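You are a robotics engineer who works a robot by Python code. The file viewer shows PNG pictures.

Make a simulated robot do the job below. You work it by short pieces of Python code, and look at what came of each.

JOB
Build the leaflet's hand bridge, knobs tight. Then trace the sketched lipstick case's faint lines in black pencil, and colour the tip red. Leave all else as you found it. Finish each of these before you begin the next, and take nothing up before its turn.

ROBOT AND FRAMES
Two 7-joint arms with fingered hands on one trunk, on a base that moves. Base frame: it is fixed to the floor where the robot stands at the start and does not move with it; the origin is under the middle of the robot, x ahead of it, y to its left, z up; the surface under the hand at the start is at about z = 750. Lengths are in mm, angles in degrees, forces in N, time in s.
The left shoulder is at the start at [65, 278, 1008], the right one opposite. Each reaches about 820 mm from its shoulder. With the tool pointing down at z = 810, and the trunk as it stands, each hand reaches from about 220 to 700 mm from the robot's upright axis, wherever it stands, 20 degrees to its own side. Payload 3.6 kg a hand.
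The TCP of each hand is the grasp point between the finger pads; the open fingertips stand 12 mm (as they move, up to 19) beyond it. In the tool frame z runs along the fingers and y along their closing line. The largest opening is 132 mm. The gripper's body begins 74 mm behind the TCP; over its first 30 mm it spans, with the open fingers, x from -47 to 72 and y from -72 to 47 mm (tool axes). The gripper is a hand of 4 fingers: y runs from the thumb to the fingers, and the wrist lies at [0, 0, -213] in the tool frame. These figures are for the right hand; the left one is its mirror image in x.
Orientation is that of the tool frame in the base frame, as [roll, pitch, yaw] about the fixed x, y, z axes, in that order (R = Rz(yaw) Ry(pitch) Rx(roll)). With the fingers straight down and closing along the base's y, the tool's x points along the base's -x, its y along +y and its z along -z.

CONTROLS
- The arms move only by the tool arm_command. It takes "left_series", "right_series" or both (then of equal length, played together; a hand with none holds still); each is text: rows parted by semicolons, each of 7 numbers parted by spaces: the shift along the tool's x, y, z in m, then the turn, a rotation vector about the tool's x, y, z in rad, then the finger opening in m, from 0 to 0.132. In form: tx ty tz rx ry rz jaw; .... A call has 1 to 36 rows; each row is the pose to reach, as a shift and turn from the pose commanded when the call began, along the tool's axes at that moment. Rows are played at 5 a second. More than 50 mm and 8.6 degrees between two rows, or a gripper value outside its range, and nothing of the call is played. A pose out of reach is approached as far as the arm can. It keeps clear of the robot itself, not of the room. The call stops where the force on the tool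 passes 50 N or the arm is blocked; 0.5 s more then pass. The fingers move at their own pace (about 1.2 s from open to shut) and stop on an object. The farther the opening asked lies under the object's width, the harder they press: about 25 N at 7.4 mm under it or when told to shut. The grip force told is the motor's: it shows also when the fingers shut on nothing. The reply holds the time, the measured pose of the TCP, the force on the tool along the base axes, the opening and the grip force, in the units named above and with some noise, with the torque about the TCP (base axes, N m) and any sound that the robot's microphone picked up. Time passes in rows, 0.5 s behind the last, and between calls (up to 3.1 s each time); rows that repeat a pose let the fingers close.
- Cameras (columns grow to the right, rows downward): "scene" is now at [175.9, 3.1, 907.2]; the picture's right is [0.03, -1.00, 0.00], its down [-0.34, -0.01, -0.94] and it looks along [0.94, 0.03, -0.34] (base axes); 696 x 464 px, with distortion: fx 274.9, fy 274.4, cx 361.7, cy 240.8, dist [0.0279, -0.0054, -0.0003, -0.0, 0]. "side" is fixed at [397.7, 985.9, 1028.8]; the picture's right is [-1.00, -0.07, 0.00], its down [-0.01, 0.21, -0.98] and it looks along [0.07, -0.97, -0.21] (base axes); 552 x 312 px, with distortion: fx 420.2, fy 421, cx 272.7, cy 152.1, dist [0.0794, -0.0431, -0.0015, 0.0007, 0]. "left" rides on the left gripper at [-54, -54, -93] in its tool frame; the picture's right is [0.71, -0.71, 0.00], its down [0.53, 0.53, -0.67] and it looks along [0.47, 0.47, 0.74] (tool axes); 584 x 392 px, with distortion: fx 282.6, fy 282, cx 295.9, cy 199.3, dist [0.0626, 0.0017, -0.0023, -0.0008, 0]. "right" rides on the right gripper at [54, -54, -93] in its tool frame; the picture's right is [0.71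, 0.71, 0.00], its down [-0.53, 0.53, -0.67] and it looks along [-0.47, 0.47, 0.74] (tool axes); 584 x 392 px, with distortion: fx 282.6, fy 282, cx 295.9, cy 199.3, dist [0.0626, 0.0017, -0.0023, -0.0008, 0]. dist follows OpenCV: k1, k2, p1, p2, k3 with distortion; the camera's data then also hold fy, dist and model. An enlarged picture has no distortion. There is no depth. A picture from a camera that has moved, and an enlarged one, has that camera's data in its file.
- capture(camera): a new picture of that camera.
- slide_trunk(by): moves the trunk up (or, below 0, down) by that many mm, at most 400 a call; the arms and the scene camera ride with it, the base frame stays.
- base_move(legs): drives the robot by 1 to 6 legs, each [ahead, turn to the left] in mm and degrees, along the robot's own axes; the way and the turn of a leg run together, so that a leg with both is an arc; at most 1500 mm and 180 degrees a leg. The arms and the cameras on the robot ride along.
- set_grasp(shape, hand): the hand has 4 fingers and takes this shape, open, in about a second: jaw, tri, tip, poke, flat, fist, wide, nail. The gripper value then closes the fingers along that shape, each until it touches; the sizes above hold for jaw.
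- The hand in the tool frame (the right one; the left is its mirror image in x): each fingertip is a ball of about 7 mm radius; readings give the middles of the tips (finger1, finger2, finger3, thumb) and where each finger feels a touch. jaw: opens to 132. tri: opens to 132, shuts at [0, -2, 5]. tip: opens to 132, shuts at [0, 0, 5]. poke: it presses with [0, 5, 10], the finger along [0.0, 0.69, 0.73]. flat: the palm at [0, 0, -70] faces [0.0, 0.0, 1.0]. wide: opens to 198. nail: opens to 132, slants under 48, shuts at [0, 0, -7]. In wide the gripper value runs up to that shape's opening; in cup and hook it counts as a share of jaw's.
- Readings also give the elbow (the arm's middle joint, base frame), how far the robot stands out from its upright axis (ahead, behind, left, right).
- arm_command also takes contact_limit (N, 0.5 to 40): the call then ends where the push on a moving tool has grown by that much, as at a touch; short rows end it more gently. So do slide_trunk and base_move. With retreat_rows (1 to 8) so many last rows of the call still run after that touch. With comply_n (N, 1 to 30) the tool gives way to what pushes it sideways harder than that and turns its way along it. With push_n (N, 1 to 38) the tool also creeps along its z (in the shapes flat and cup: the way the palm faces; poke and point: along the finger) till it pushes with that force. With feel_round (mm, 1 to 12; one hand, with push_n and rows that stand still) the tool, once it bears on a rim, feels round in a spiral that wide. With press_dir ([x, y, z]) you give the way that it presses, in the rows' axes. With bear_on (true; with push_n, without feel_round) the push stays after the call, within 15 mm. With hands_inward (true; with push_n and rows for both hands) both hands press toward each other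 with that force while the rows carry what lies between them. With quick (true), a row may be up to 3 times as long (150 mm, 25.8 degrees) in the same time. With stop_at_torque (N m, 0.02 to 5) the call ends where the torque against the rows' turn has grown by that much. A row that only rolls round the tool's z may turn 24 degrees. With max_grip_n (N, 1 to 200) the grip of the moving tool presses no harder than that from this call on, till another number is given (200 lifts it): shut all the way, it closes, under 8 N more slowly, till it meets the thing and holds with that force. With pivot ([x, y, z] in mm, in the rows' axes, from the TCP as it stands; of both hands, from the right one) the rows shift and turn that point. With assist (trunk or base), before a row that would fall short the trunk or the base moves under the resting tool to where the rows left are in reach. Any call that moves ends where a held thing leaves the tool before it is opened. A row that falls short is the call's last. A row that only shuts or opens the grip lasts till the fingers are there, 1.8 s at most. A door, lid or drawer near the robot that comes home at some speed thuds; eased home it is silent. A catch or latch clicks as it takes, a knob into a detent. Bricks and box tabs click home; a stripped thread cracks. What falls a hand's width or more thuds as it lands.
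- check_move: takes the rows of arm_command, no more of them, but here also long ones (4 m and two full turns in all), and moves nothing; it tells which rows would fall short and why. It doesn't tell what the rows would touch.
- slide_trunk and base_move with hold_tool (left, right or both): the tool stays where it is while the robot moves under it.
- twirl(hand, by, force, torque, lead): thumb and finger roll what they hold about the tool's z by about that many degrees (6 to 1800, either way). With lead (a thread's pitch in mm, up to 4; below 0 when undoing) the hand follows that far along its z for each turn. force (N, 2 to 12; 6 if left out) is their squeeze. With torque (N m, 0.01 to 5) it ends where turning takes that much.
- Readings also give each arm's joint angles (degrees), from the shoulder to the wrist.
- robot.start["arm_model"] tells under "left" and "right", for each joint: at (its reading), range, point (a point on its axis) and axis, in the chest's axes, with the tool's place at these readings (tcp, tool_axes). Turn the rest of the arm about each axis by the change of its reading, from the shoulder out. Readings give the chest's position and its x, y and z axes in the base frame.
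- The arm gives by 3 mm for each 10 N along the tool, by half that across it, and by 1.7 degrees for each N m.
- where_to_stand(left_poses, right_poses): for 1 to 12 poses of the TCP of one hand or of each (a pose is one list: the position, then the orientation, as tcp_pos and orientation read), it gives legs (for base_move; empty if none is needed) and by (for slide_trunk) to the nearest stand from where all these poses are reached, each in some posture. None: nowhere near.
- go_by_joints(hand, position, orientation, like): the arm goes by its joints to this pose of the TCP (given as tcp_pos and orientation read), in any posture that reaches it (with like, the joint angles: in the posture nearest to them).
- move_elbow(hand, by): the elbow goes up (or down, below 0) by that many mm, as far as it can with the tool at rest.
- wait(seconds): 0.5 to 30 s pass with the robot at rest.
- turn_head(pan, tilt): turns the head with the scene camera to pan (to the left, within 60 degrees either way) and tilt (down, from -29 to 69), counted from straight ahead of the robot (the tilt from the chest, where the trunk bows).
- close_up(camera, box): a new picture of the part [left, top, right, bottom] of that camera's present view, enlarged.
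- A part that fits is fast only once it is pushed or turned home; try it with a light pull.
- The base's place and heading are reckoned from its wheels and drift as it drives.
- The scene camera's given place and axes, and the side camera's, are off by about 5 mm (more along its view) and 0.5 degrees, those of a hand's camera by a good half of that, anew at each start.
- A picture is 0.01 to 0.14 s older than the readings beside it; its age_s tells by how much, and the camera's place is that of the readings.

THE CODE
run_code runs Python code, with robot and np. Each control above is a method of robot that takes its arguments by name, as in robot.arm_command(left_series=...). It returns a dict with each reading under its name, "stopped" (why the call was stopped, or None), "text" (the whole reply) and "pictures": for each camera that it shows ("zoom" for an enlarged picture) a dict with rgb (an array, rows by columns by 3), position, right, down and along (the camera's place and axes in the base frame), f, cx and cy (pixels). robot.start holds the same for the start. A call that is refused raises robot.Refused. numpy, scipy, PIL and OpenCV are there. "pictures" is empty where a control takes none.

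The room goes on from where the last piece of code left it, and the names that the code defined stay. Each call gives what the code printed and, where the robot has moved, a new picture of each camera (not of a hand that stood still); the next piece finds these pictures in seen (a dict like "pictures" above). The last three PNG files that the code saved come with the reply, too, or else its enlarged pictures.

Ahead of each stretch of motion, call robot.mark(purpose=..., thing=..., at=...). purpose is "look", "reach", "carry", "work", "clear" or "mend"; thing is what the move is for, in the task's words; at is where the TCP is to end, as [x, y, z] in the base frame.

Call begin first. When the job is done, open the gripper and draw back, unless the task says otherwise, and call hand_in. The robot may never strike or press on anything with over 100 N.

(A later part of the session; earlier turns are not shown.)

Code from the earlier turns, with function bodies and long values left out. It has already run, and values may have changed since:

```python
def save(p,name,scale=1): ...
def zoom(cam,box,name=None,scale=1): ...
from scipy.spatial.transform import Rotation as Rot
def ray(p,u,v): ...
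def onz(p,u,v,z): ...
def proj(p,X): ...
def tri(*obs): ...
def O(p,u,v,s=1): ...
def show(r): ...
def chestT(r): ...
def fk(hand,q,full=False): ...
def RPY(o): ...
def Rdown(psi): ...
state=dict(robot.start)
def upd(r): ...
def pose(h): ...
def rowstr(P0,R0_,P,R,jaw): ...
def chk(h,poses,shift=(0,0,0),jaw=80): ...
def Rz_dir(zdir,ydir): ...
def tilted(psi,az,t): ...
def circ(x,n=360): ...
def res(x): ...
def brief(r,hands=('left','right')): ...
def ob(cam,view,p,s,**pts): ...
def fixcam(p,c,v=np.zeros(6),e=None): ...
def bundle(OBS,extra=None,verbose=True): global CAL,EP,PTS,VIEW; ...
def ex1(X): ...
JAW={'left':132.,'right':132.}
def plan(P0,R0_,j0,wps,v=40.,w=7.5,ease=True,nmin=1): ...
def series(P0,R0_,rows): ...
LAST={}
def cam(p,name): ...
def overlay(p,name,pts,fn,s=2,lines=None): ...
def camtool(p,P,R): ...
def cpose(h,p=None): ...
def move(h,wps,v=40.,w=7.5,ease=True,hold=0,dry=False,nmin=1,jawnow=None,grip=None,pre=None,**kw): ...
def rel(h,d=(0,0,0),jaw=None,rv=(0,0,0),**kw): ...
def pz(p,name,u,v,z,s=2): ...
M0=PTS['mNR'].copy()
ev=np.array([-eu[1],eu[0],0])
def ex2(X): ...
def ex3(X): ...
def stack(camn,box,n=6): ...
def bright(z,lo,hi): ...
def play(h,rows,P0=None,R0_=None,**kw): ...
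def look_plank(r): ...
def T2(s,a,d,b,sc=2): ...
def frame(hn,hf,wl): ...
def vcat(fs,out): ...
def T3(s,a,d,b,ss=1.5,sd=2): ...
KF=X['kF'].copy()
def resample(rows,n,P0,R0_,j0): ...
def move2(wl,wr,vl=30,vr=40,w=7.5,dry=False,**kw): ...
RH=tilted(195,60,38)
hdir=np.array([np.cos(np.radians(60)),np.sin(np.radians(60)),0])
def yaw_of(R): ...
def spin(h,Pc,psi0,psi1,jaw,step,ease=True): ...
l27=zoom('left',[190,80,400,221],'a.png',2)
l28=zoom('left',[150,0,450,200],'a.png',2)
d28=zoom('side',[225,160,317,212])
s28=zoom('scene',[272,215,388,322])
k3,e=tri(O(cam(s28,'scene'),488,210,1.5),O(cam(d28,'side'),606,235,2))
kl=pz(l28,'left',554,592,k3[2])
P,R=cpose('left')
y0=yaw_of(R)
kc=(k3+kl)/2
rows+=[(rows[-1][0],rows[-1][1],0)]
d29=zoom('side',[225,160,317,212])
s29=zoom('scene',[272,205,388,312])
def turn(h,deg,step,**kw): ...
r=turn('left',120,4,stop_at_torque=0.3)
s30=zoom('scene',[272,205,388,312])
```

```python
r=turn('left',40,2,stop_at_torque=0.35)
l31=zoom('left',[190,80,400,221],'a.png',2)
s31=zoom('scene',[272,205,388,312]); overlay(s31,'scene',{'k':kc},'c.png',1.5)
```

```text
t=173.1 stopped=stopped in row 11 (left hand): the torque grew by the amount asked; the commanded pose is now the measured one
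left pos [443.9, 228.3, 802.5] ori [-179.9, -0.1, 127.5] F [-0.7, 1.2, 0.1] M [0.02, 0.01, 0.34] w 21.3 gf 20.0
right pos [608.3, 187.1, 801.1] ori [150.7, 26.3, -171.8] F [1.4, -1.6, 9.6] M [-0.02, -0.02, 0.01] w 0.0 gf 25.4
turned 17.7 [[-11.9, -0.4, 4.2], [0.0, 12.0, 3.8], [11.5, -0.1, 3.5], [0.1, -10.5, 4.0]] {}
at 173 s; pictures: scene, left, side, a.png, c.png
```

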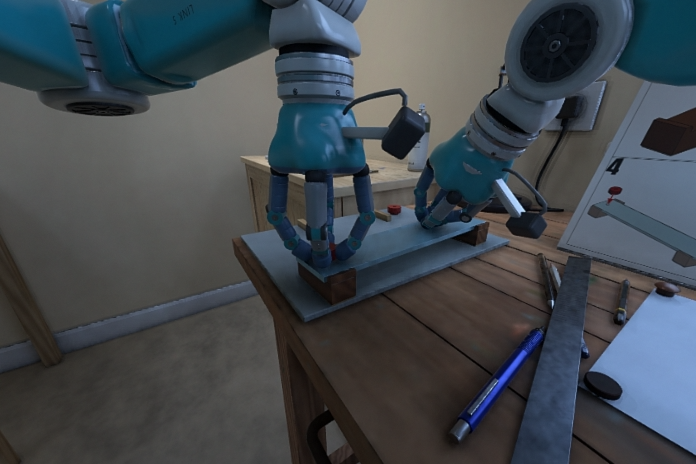

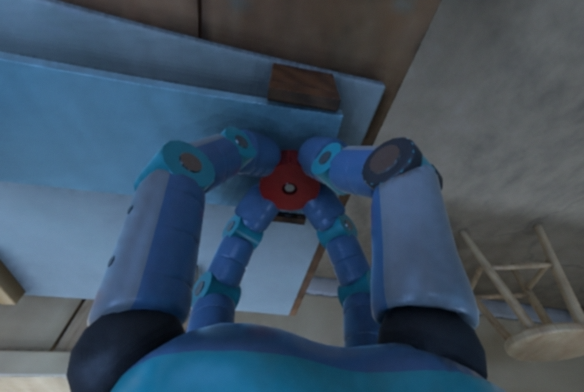

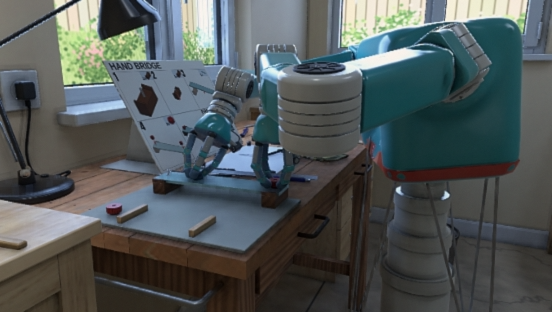

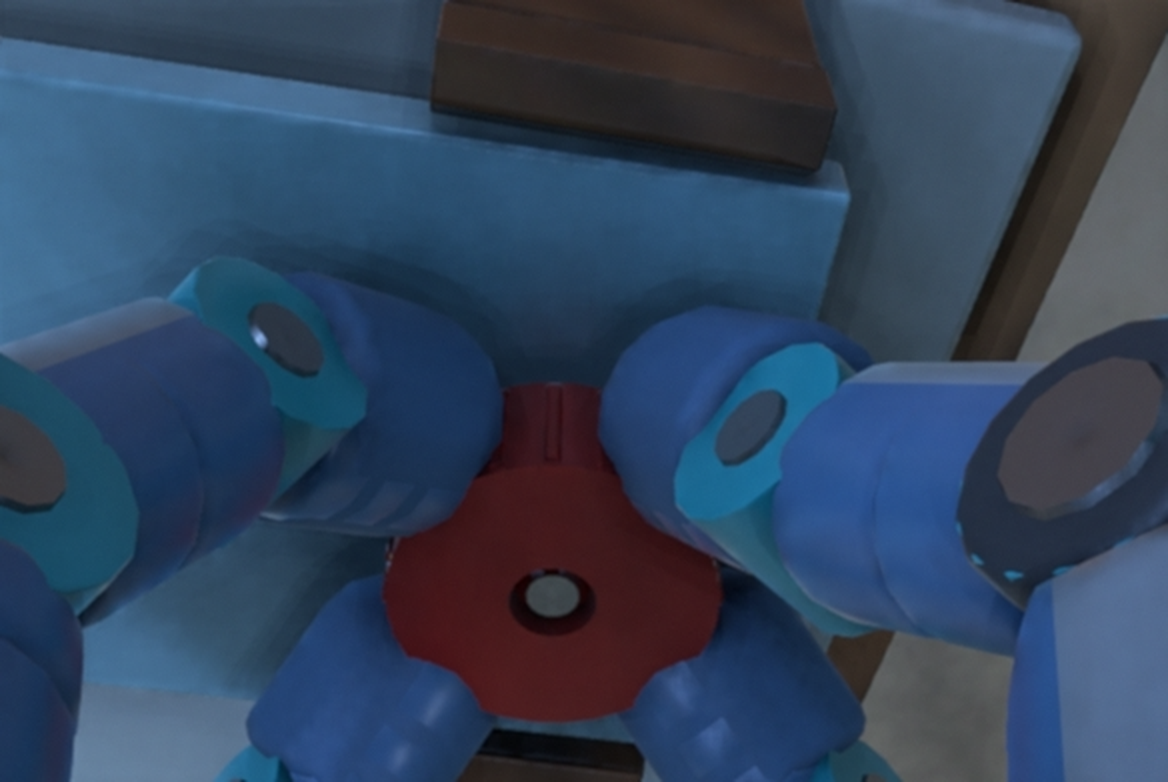

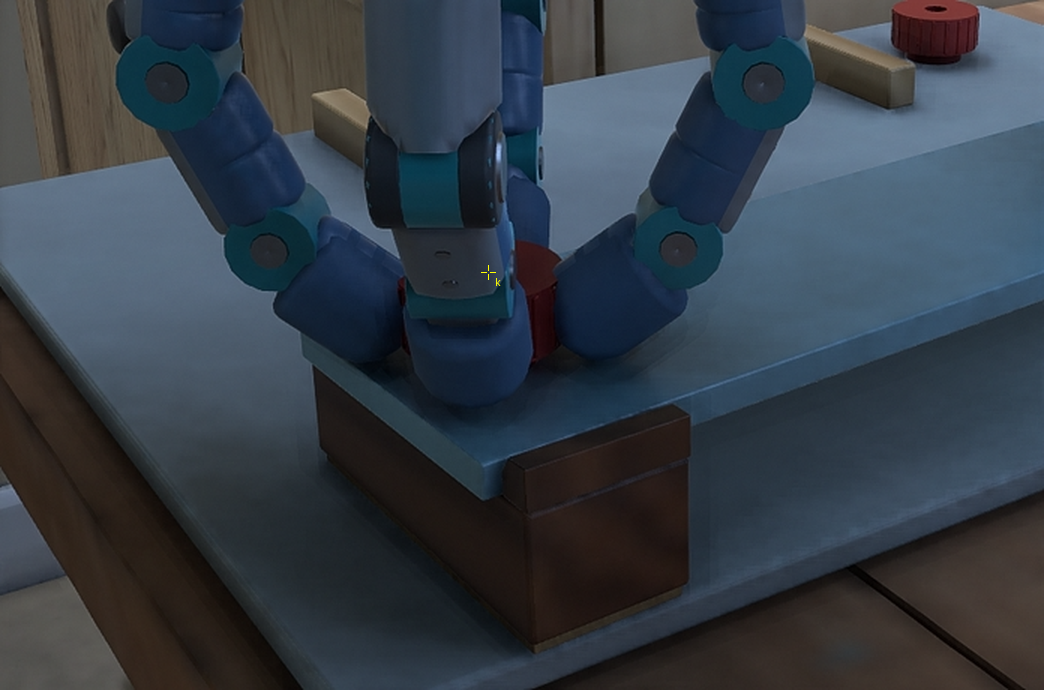

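```python
r=turn('left',36,2,stop_at_torque=0.34)
l32=zoom('left',[190,80,400,221],'a.png',2)
s32=zoom('scene',[272,205,388,312]); overlay(s32,'scene',{'k':kc},'c.png',1.5)
```

```text
t=177.0 stopped=stopped in row 10 (left hand): the torque grew by the amount asked; the commanded pose is now the measured one
left pos [444.0, 228.7, 802.4] ori [-179.7, -0.2, 110.4] F [-0.8, 0.8, 2.9] M [0.03, 0.03, 0.54] w 21.4 gf 19.7
right pos [608.2, 187.1, 801.1] ori [150.7, 26.3, -171.8] F [1.4, -0.9, 10.1] M [-0.02, 0.01, -0.01] w 0.0 gf 25.1
turned 17.1 [[-11.5, -0.3, 4.3], [-0.7, 13.4, 3.5], [12.7, 0.6, 4.6], [0.3, -11.4, 4.0]] {}
at 177 s; pictures: scene, left, side, a.png, c.png
```

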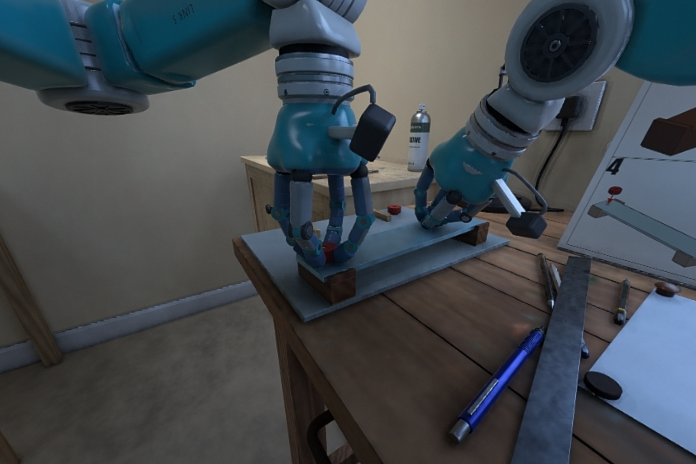

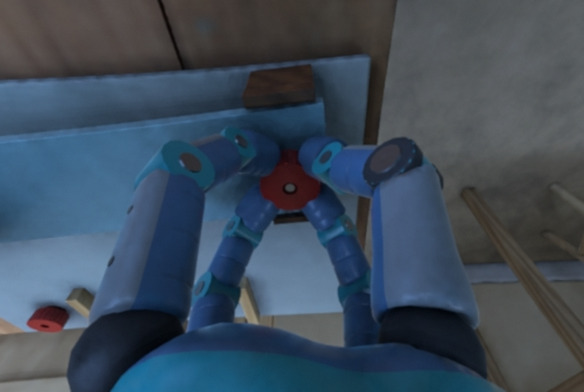

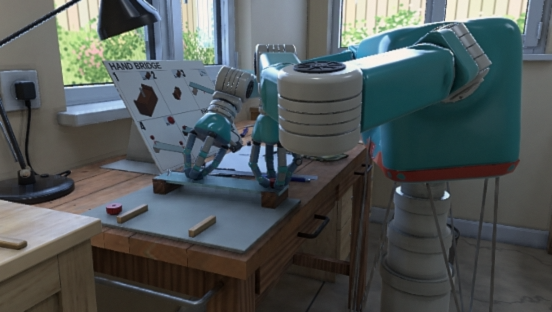

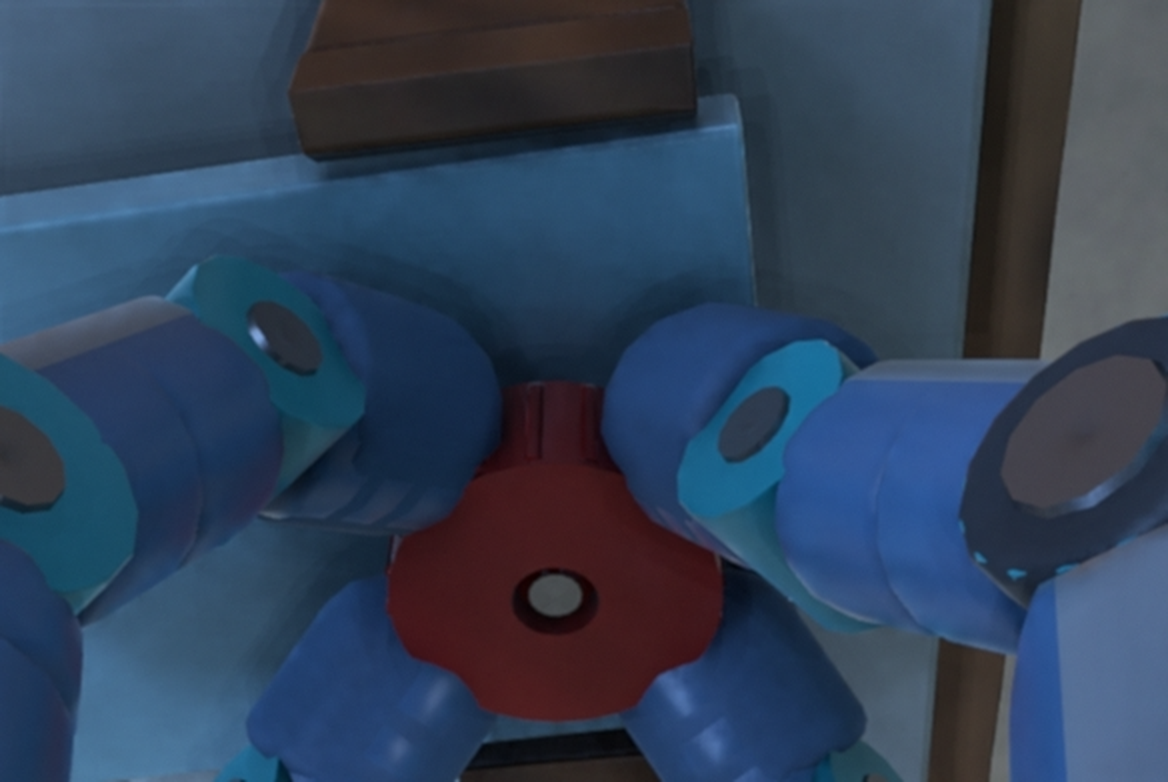

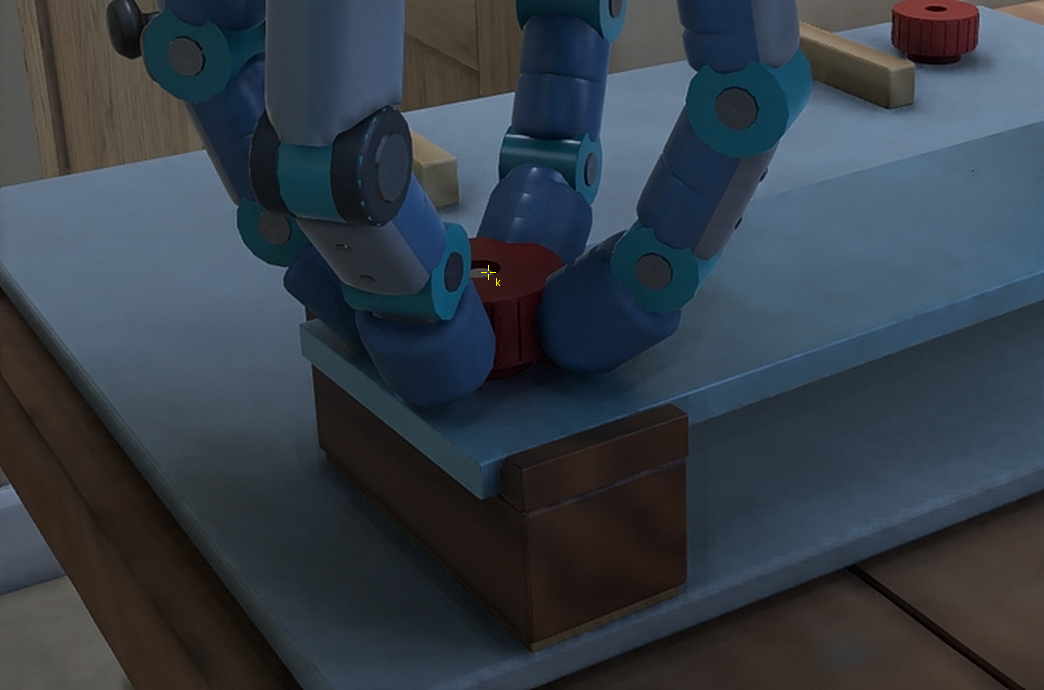

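```python
P,R=cpose('left')
robot.mark(purpose='clear',thing='first knob',at=(P+[0,0,30]).round().tolist())
r=move('left',[],grip=44)
P,R=cpose('left')
robot.mark(purpose='reach',thing='second knob',at=[round(KF[0]),round(KF[1]),773])
wp=[(P+[0,3,34],Rdown(125),46),([540,335,838],Rdown(195),46),([KF[0]-8,KF[1]+3,826],Rdown(285),44),([KF[0],KF[1],800],Rdown(295.4),42)]
move('left',wp,dry=True,w=8.2)
r=move('left',wp,w=8.2)
P,R=cpose('left')
l33=zoom('left',[200,80,400,214]); overlay(l33,'left',{'kF':KF,'ax':[P[0],P[1],KF[2]]},'a.png')
d33=zoom('side',[85,165,195,227]); overlay(d33,'side',{'kF':KF},'b.png')
```

```text
t=178.3 stopped=None
left pos [442.8, 229.4, 801.3] ori [-179.8, -0.1, 109.3] F [0.6, -0.9, 0.6] M [-0.02, 0.01, 0.0] w 42.9 gf 0.0
  cam pose [444.02 229.59 801.17] [-179.92, -0.16, 109.25] | tips [[-28.0, -0.3, 5.4], [0.6, 27.5, 5.8], [28.1, 0.4, 5.2], [0.1, -30.3, 5.0]] {}
25 rows: left hand would fall short: row 24, 25 (row 24: joint 7 at its end (1 is at the shoulder); short by 7.0 mm and 136.0 degrees; another posture of the arm reaches the last pose; with assist the robot looks for a place from which the rows are in reach)
left fingertips at the last pose, as now bent (base frame): [[709.0, 332.0, 795.0], [696.0, 295.0, 795.0], [733.0, 282.0, 795.0], [747.0, 319.0, 795.0]]
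t=183.7 stopped=None
left pos [721.3, 307.6, 799.2] ori [179.7, 0.1, -64.4] F [-0.1, 0.6, 0.0] M [0.0, 0.02, -0.05] w 42.0 gf 0.1
  cam pose [721.77 307.76 799.46] [179.6, 0.13, -64.33] | tips [[-28.0, -0.3, 5.4], [0.6, 27.5, 5.8], [28.1, 0.4, 5.2], [-0.1, -27.9, 5.0]] {}
at 184 s; pictures: scene, left, side, a.png, b.png
```

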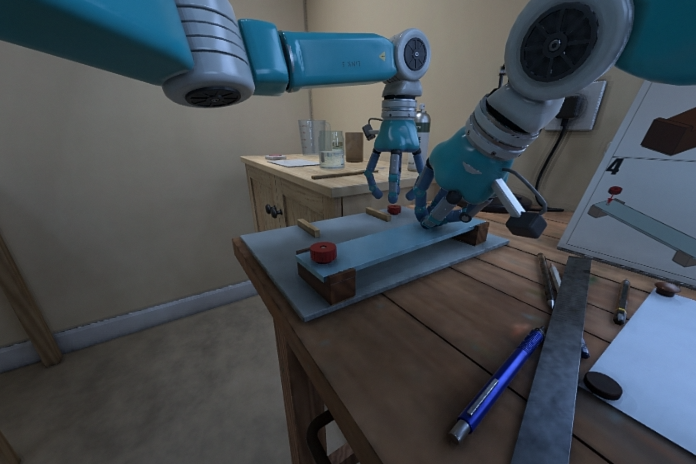

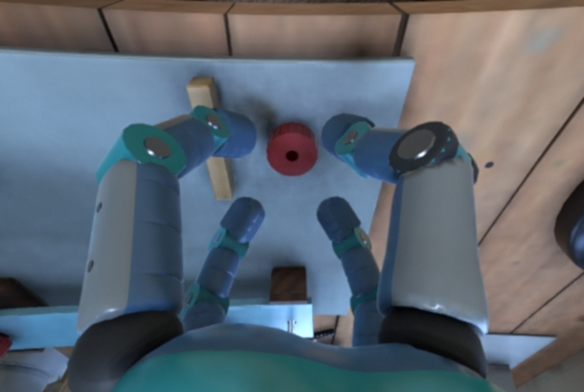

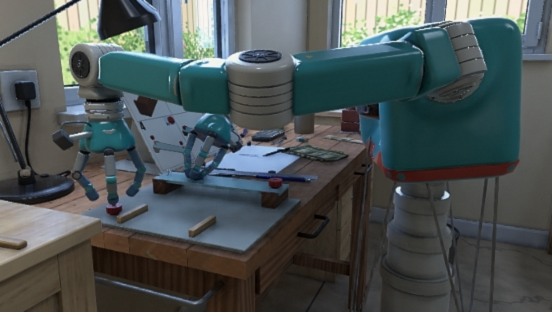

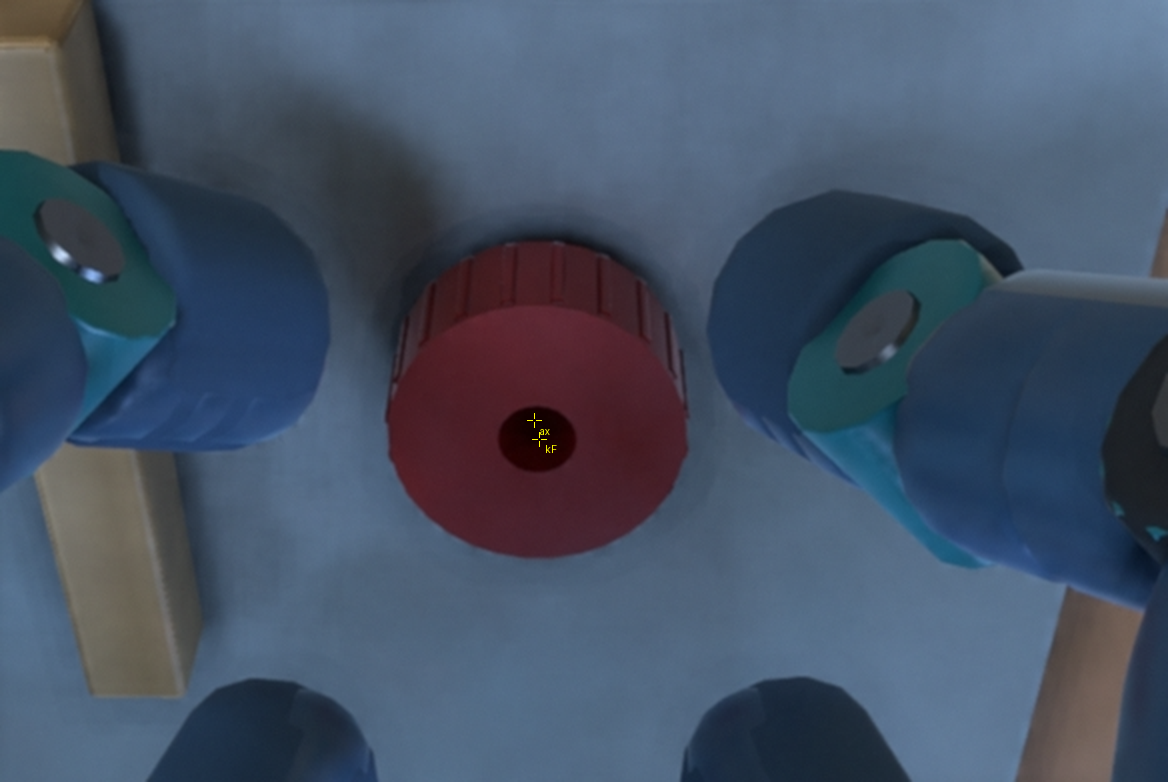

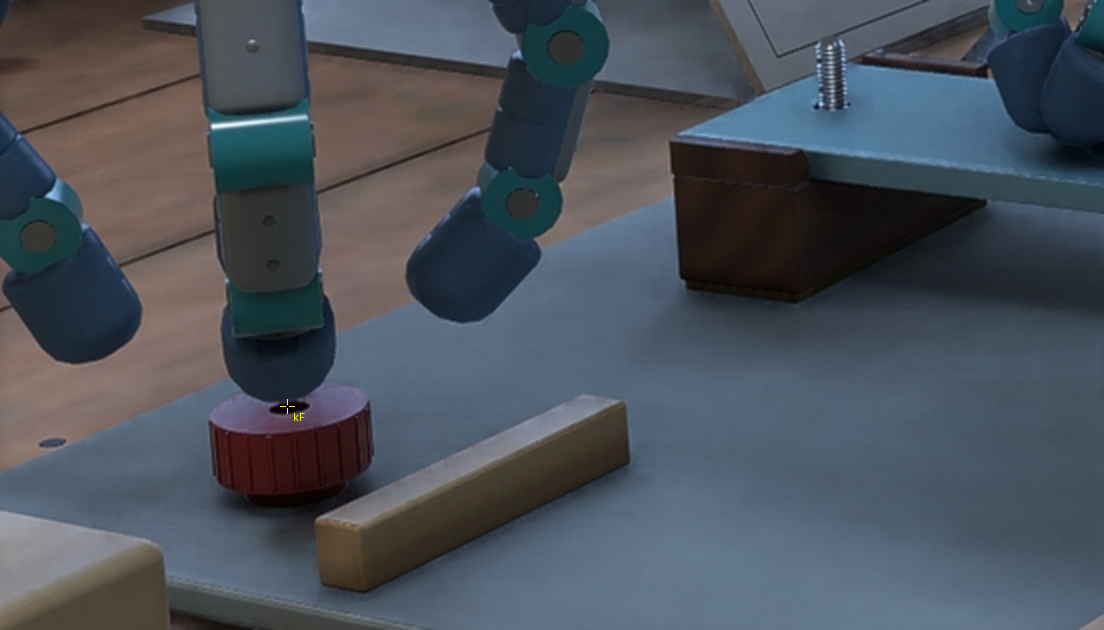

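```python
def series(P0,R0_,rows):
    out=[];wp_=np.zeros(3)
    for P,R,j in rows:
        t=R0_.T@(np.array(P,float)-P0)/1000; w=Rot.from_matrix(R0_.T@R).as_rotvec(); a=np.linalg.norm(w)
        if a>1e-6:
            alt=w*(a-2*np.pi)/a
            if np.linalg.norm(alt-wp_)<np.linalg.norm(w-wp_): w=alt
        wp_=w; out.append(' '.join('%.5f'%x for x in (*t,*w,j/1000)))
    return '; '.join(out)
s33=zoom('scene',[272,205,388,312]); save(s33,'a.png',1.5)
r33=zoom('right',[40,60,240,194]); save(r33,'b.png',1.5)
SA2=pz(d33,'side',830,40,802.5); print(SA2)
SB2=np.array([443.0,228.5,802.5]); bd2=(SA2-SB2)/np.linalg.norm(SA2-SB2); print(np.linalg.norm(SA2-SB2),np.degrees(np.arctan2(bd2[1],bd2[0])))
BC2=(SA2+SB2)/2; PH2=BC2-52*bd2+2*hdir; PH2[2]=801.5; print(PH2)
Pr,Rr=cpose('right')
wl=[([KF[0],KF[1],790],Rdown(295.4),33),([KF[0],KF[1],773.5],None,33)]
wr=[(Pr+[0,0,22],None,0),(PH2+[0,0,22],RH,0),(PH2+[0,0,7],None,0)]
move2(wl,wr,vl=8,vr=22,dry=True)
```

```text
[668.79 164.8  802.5 ]
234.6028062762276 -15.755580344368779
[506.85 212.5  801.5 ]
8 every row is in reach
left fingertips at the last pose, as now bent (base frame): [[709.0, 330.0, 769.0], [696.0, 293.0, 769.0], [733.0, 280.0, 769.0], [746.0, 317.0, 769.0]]
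right fingertips at the last pose, as now bent (base frame): [[505.0, 216.0, 797.0], [507.0, 222.0, 801.0], [514.0, 217.0, 801.0], [510.0, 212.0, 798.0]]
at 184 s; pictures: scene, side, a.png, b.png
```

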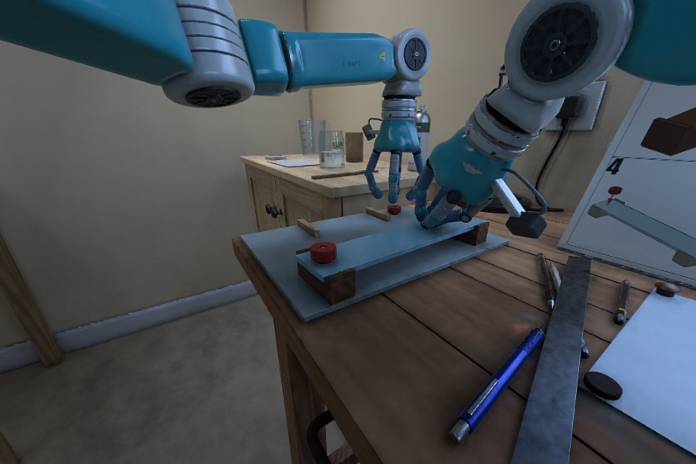

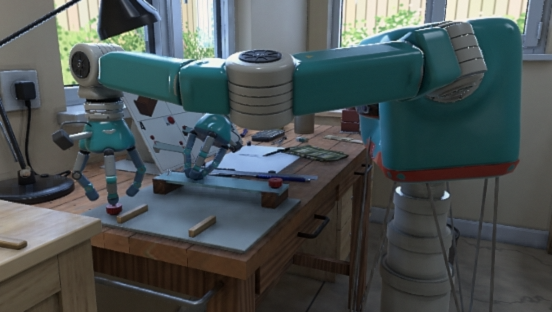

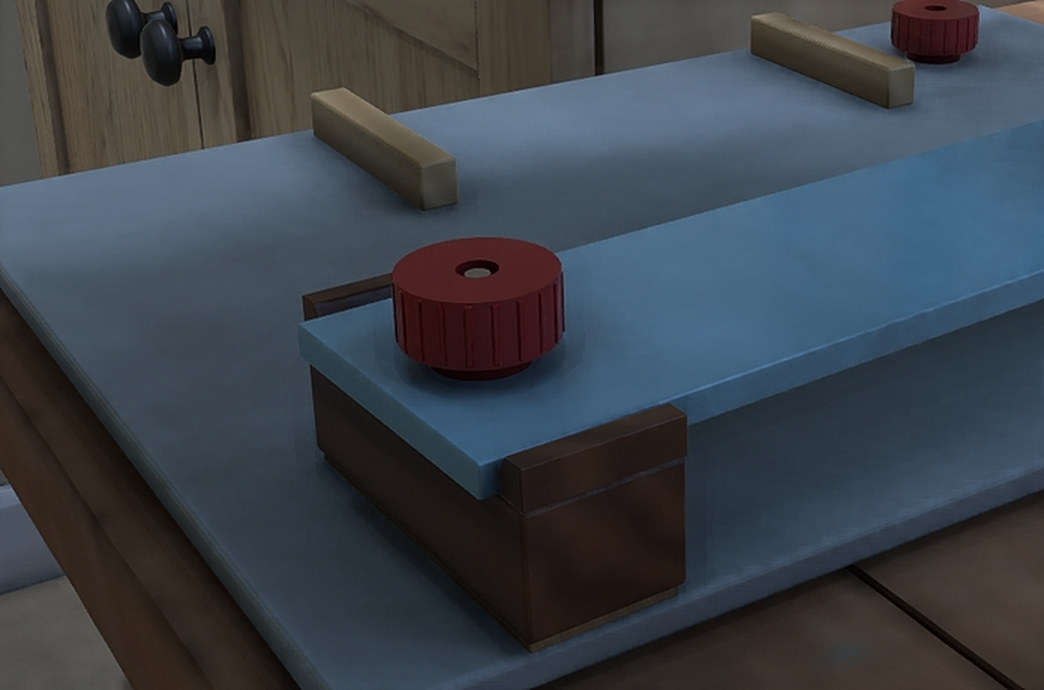

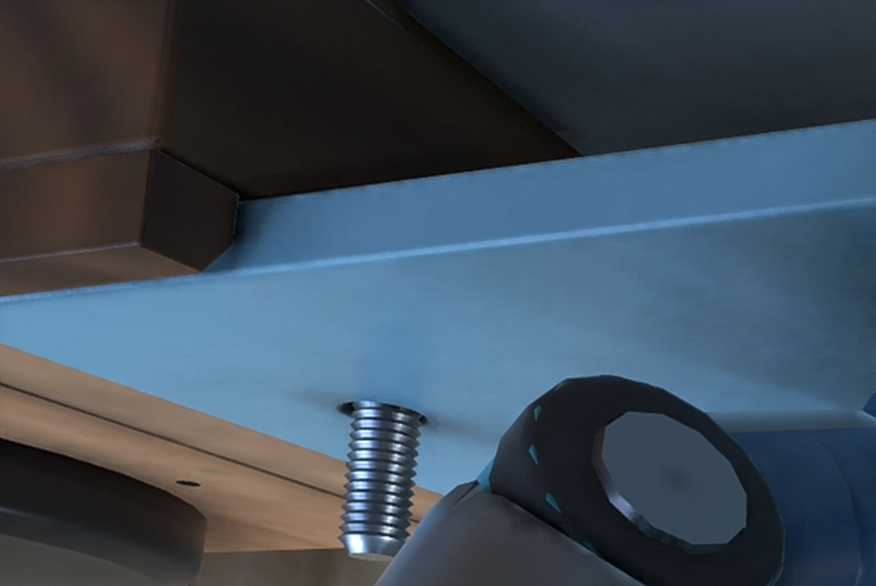

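```python
robot.mark(purpose='reach',thing='second knob',at=[round(KF[0]),round(KF[1]),773])
r=move2(wl,wr,vl=8,vr=20)
r=move('left',[],grip=0,max_grip_n=10)
Pr,Rr=cpose('right')
robot.mark(purpose='work',thing='hold the hand bridge down',at=PH2.round().tolist())
pd=(Rr.T@np.array([0,0,-1.])).round(4).tolist()
r=play('right',[(Pr+[0,0,-3],Rr,0)]+[(Pr+[0,0,-5],Rr,0)]*5,push_n=12,press_dir=pd,bear_on=True)
P,R=cpose('left')
l34=zoom('left',[220,120,370,220]); overlay(l34,'left',{'kF':KF,'ax':[P[0],P[1],KF[2]]},'a.png',1.5)
d34=zoom('side',[130,155,222,207]); overlay(d34,'side',{'A':SA2},'b.png')
s34=zoom('scene',[400,175,516,252]); overlay(s34,'scene',{'A':SA2},'c.png',1.5)
```

```text
t=186.7 stopped=None
left pos [722.3, 304.9, 773.0] ori [-179.9, -0.2, -64.8] F [-0.4, 0.8, -0.6] M [0.0, -0.02, 0.0] w 33.6 gf 0.1
right pos [506.7, 212.6, 804.4] ori [151.5, 25.3, -171.5] F [-0.7, 0.9, -0.2] M [0.0, -0.03, 0.01] w 0.0 gf 25.5
  left cam pose [721.56 303.93 773.88] [-179.96, -0.34, -64.64] | tips [[-23.9, 0.3, 4.9], [0.6, 23.4, 4.9], [24.2, -0.1, 5.6], [0.0, -23.0, 5.0]] None
  right cam pose [506.06 212.36 804.58] [151.36, 25.64, -171.63] | tips [[5.8, 0.2, 5.1], [-0.9, 5.8, 7.2], [-5.0, -0.2, 6.4], [-0.1, -5.6, 4.3]] None
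t=187.9 stopped=None
left pos [722.2, 305.1, 772.9] ori [-179.9, -0.2, -64.8] F [1.0, 0.6, 0.0] M [0.0, 0.03, 0.04] w 20.3 gf 10.0
  cam pose [721.46 304.13 773.68] [-179.96, -0.33, -64.63] | tips [[-15.9, -0.3, 4.8], [-0.2, 15.4, 4.8], [14.4, -0.3, 5.0], [-0.8, -16.4, 5.1]] {'left_touch': [[-12.8, -0.2, 4.8], [-0.1, 11.6, 4.6], [10.9, -0.1, 5.5], [0.5, -11.0, 4.6]]}
t=189.3 stopped=None
right pos [505.7, 213.1, 801.7] ori [151.0, 25.6, -171.7] F [-0.2, 0.5, 10.6] M [0.03, -0.04, -0.03] w 0.0 gf 24.9
  cam pose [505.54 212.88 800.87] [150.89, 25.73, -171.82] | tips [[3.8, 0.5, 5.7], [-0.9, 5.8, 7.2], [-5.0, -0.2, 6.4], [-0.1, -5.6, 4.3]] {'left_touch': [[-11.4, -0.5, 4.3], [-0.3, 11.8, 4.5], [11.6, 0.4, 5.0], [0.8, -11.3, 5.4]]}
at 189 s; pictures: scene, right, left, side, a.png, b.png, c.png
```

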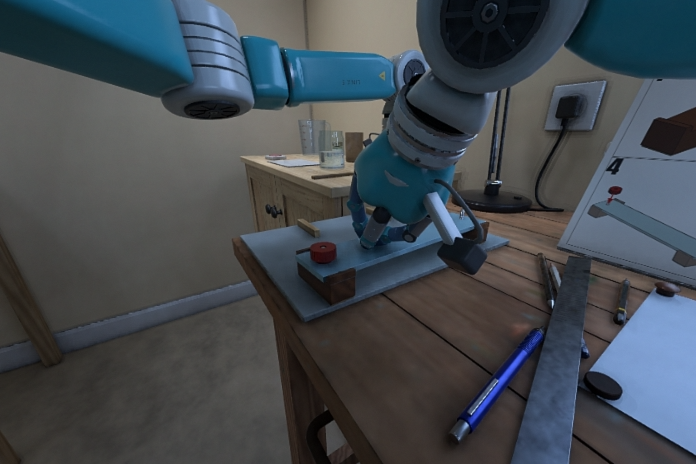

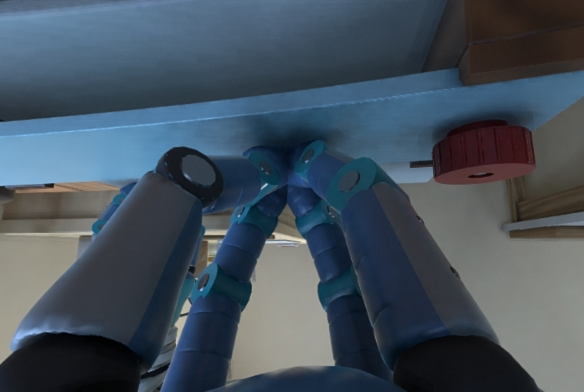

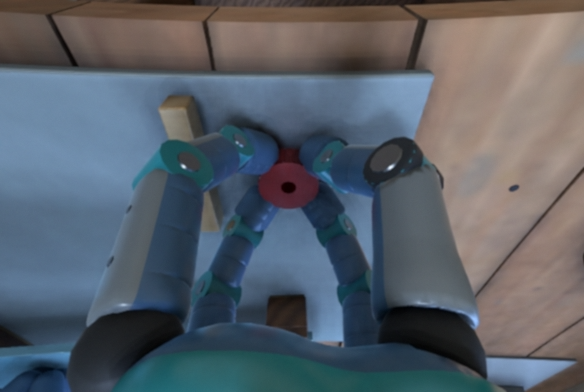

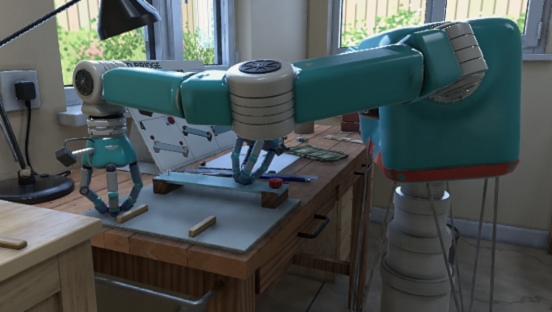

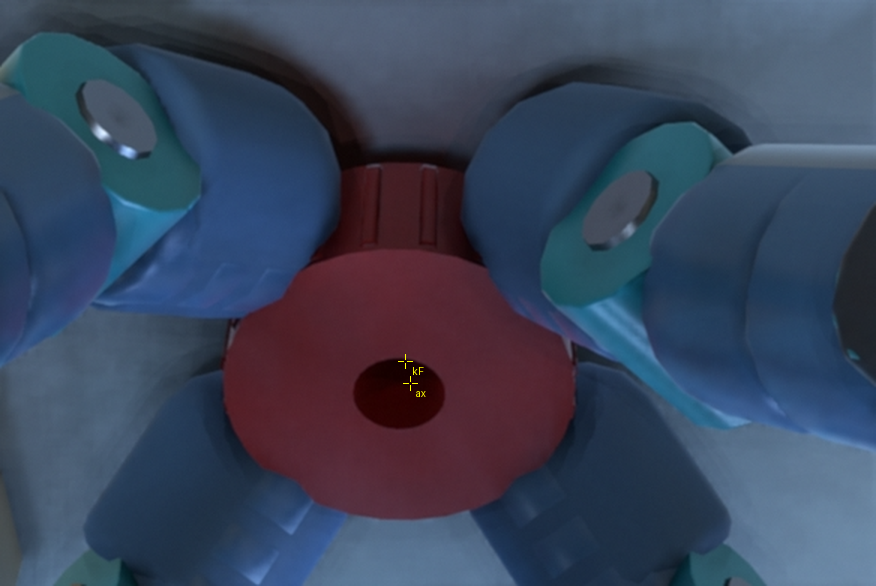

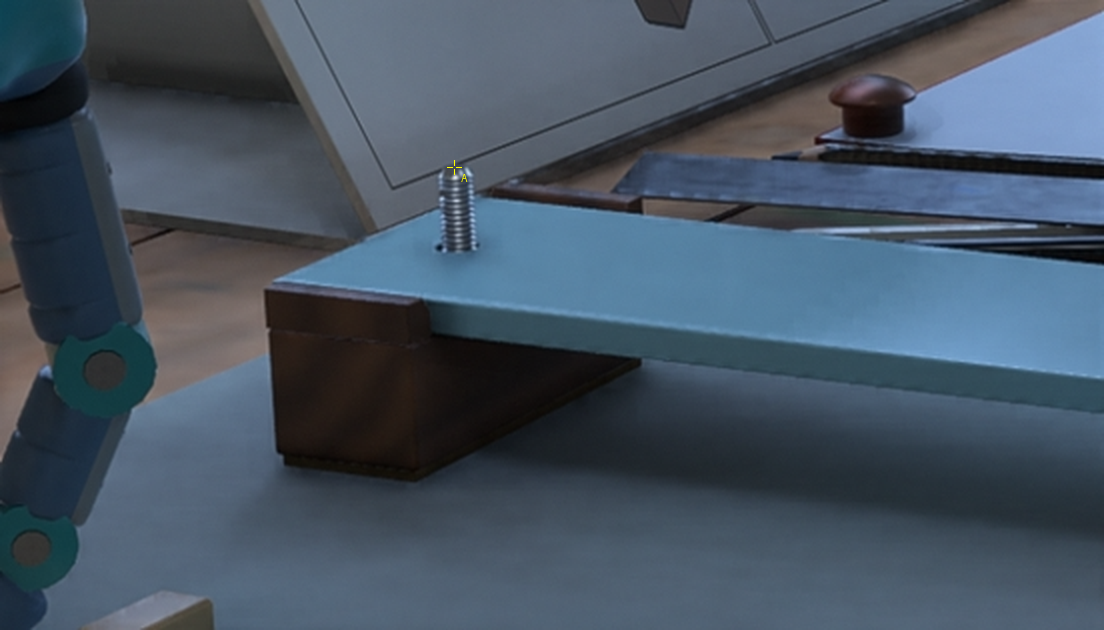

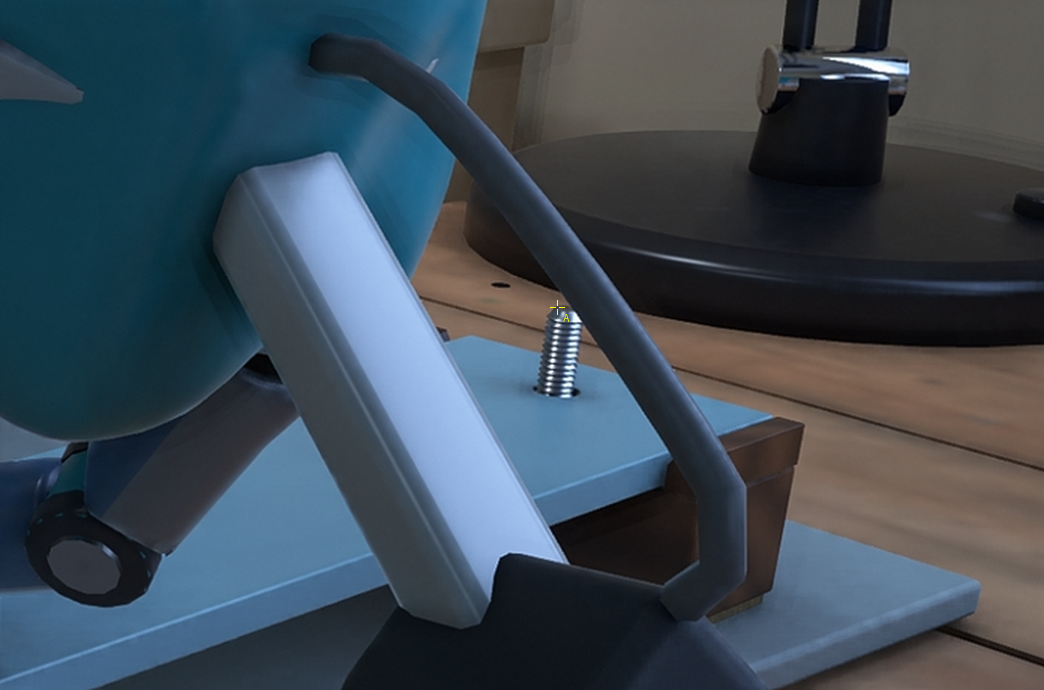

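```python
SA3,e=T3(s34,(564,310),d34,(455,168)); print(SA3,e,np.linalg.norm(SA3[:2]-SB2[:2]))
P,R=cpose('left'); kt=R.T@(pz(l34,'left',399,393,773.9,1.5)-P); print(kt)
R2=Rdown(358); PT=np.array([SA3[0],SA3[1],802.5+15.6+3.5])-R2@kt
robot.mark(purpose='carry',thing='second knob',at=PT.round().tolist())
wp=[([P[0],P[1],829],Rdown(305),None),(PT+[0,0,8],Rdown(355),None),(PT,R2,None)]
move('left',wp,v=22,dry=True)
r=move('left',wp,v=22)
tg={'A':SA3,'A+':SA3+[0,0,19.1]}
l35=zoom('left',[220,120,370,220]); overlay(l35,'left',tg,'a.png',1.5)
d35=zoom('side',[125,145,217,197]); overlay(d35,'side',tg,'b.png')
s35=zoom('scene',[415,175,515,242]); overlay(s35,'scene',tg,'c.png',1.5)
print(r['left_joint angles'],r['right_ft_force'])
```

```text
[669.11 163.76 802.2 ] [0.0, 0.0] 235.1958259194467
[-0.08  1.11 -0.44]
12 rows: every row is in reach
left fingertips at the last pose, as now bent (base frame): [[653.0, 166.0, 816.0], [668.0, 150.0, 816.0], [685.0, 165.0, 816.0], [670.0, 182.0, 816.0]]
t=192.2 stopped=None
left pos [668.6, 167.5, 820.0] ori [-179.6, -0.2, -2.1] F [1.0, 0.0, -0.1] M [0.02, 0.0, -0.01] w 20.2 gf 10.1
  cam pose [669.03 165.64 819.56] [-179.74, -0.22, -2.14] | tips [[-15.9, -0.3, 4.8], [-0.2, 15.4, 4.8], [16.1, 0.1, 4.8], [-0.8, -16.4, 5.1]] {'left_touch': [[-12.1, -0.6, 4.9], [0.5, 11.9, 5.2], [11.3, 0.2, 4.9], [0.0, -11.6, 4.5]]}
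[80.3, 37.1, -53.3, 75.5, -102.6, 102.2, 138.8] [-1.0, -1.1, 12.0]
at 192 s; pictures: scene, left, side, a.png, b.png, c.png
```

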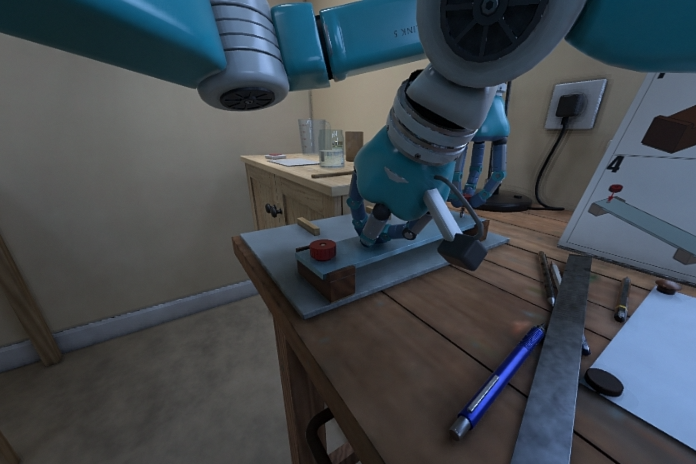

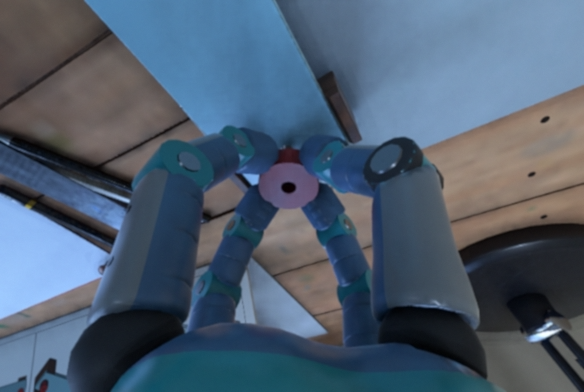

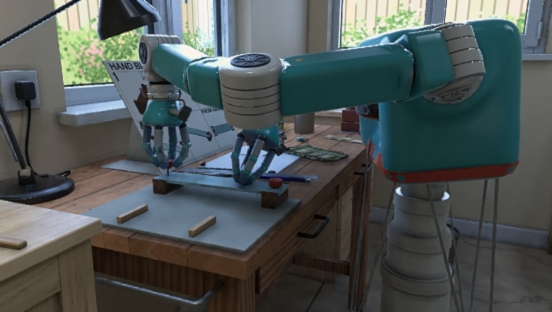

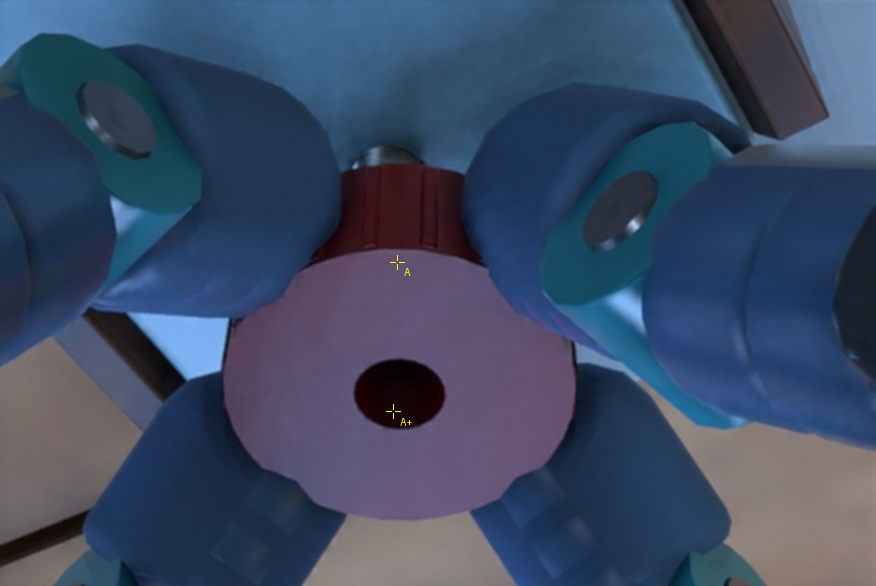

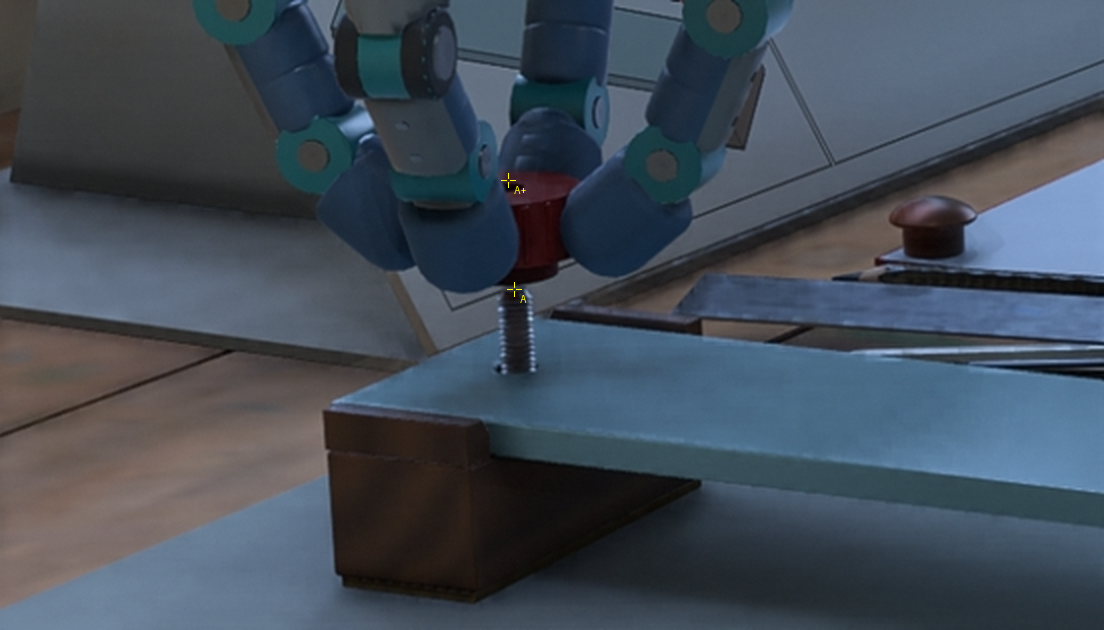

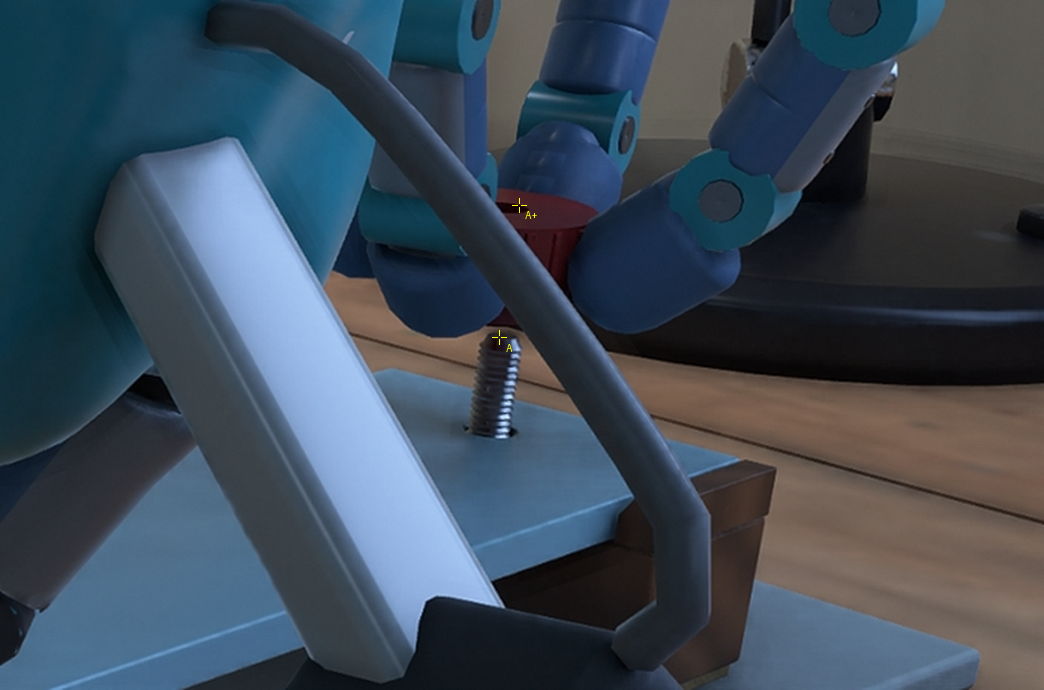

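```python
P,R=cpose('left')
kl=pz(l35,'left',399,394,P[2]+0.44,1.5); top=pz(l35,'left',386,146,788.2,1.5); dd=P-cam(l35,'left')['position']; dd[2]=0; dd/=np.linalg.norm(dd); sl_=top+3.7*dd
print(kl,sl_,sl_-kl)
corr=(np.array([0.04,-2.37,0])+(sl_-kl))/2; corr[2]=0; print(corr)
```

```text
[668.97 164.47 820.  ] [668.99 162.03 788.2 ] [  0.03  -2.44 -31.8 ]
[ 0.03 -2.4   0.  ]
at 192 s; pictures: none, as the robot has not moved
```

```python
robot.mark(purpose='carry',thing='second knob',at=(P+corr-[0,0,13]).round().tolist())
R2=Rdown(yaw_of(R))
r=play('left',[(P+corr,R2,0),(P+corr-[0,0,1.0],R2,0)]+plan(P+corr-[0,0,1],R2,0,[(P+corr-[0,0,16],None,None)],v=1.7,ease=False),contact_limit=2.5)
print(r['right_ft_force'])
l36=zoom('left',[220,120,370,220]); overlay(l36,'left',tg,'a.png',1.5)
d36=zoom('side',[125,145,217,197]); overlay(d36,'side',tg,'b.png')
s36=zoom('scene',[415,175,515,242]); overlay(s36,'scene',tg,'c.png',1.5)
```

```text
t=195.2 stopped=stopped in row 11 (left hand): the force on the tool changed by as much as was asked; the commanded pose now lies on the row's line, as far along as the tool got
left pos [669.9, 163.8, 807.4] ori [-179.9, 0.3, -2.1] F [0.3, 0.4, 1.3] M [0.01, 0.0, -0.02] w 20.7 gf 9.9
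  cam pose [669.45 164.25 805.56] [179.99, 0.27, -1.99] | tips [[-15.9, -0.3, 4.8], [-0.2, 15.4, 4.8], [16.1, 0.1, 4.8], [-0.8, -16.4, 5.1]] {'left_touch': [[-11.8, -0.2, 4.6], [0.4, 12.4, 4.6], [12.0, 0.3, 5.1], [0.7, -12.4, 4.3]]}
[-0.1, -1.2, 13.2]
at 195 s; pictures: scene, left, side, a.png, b.png, c.png
```

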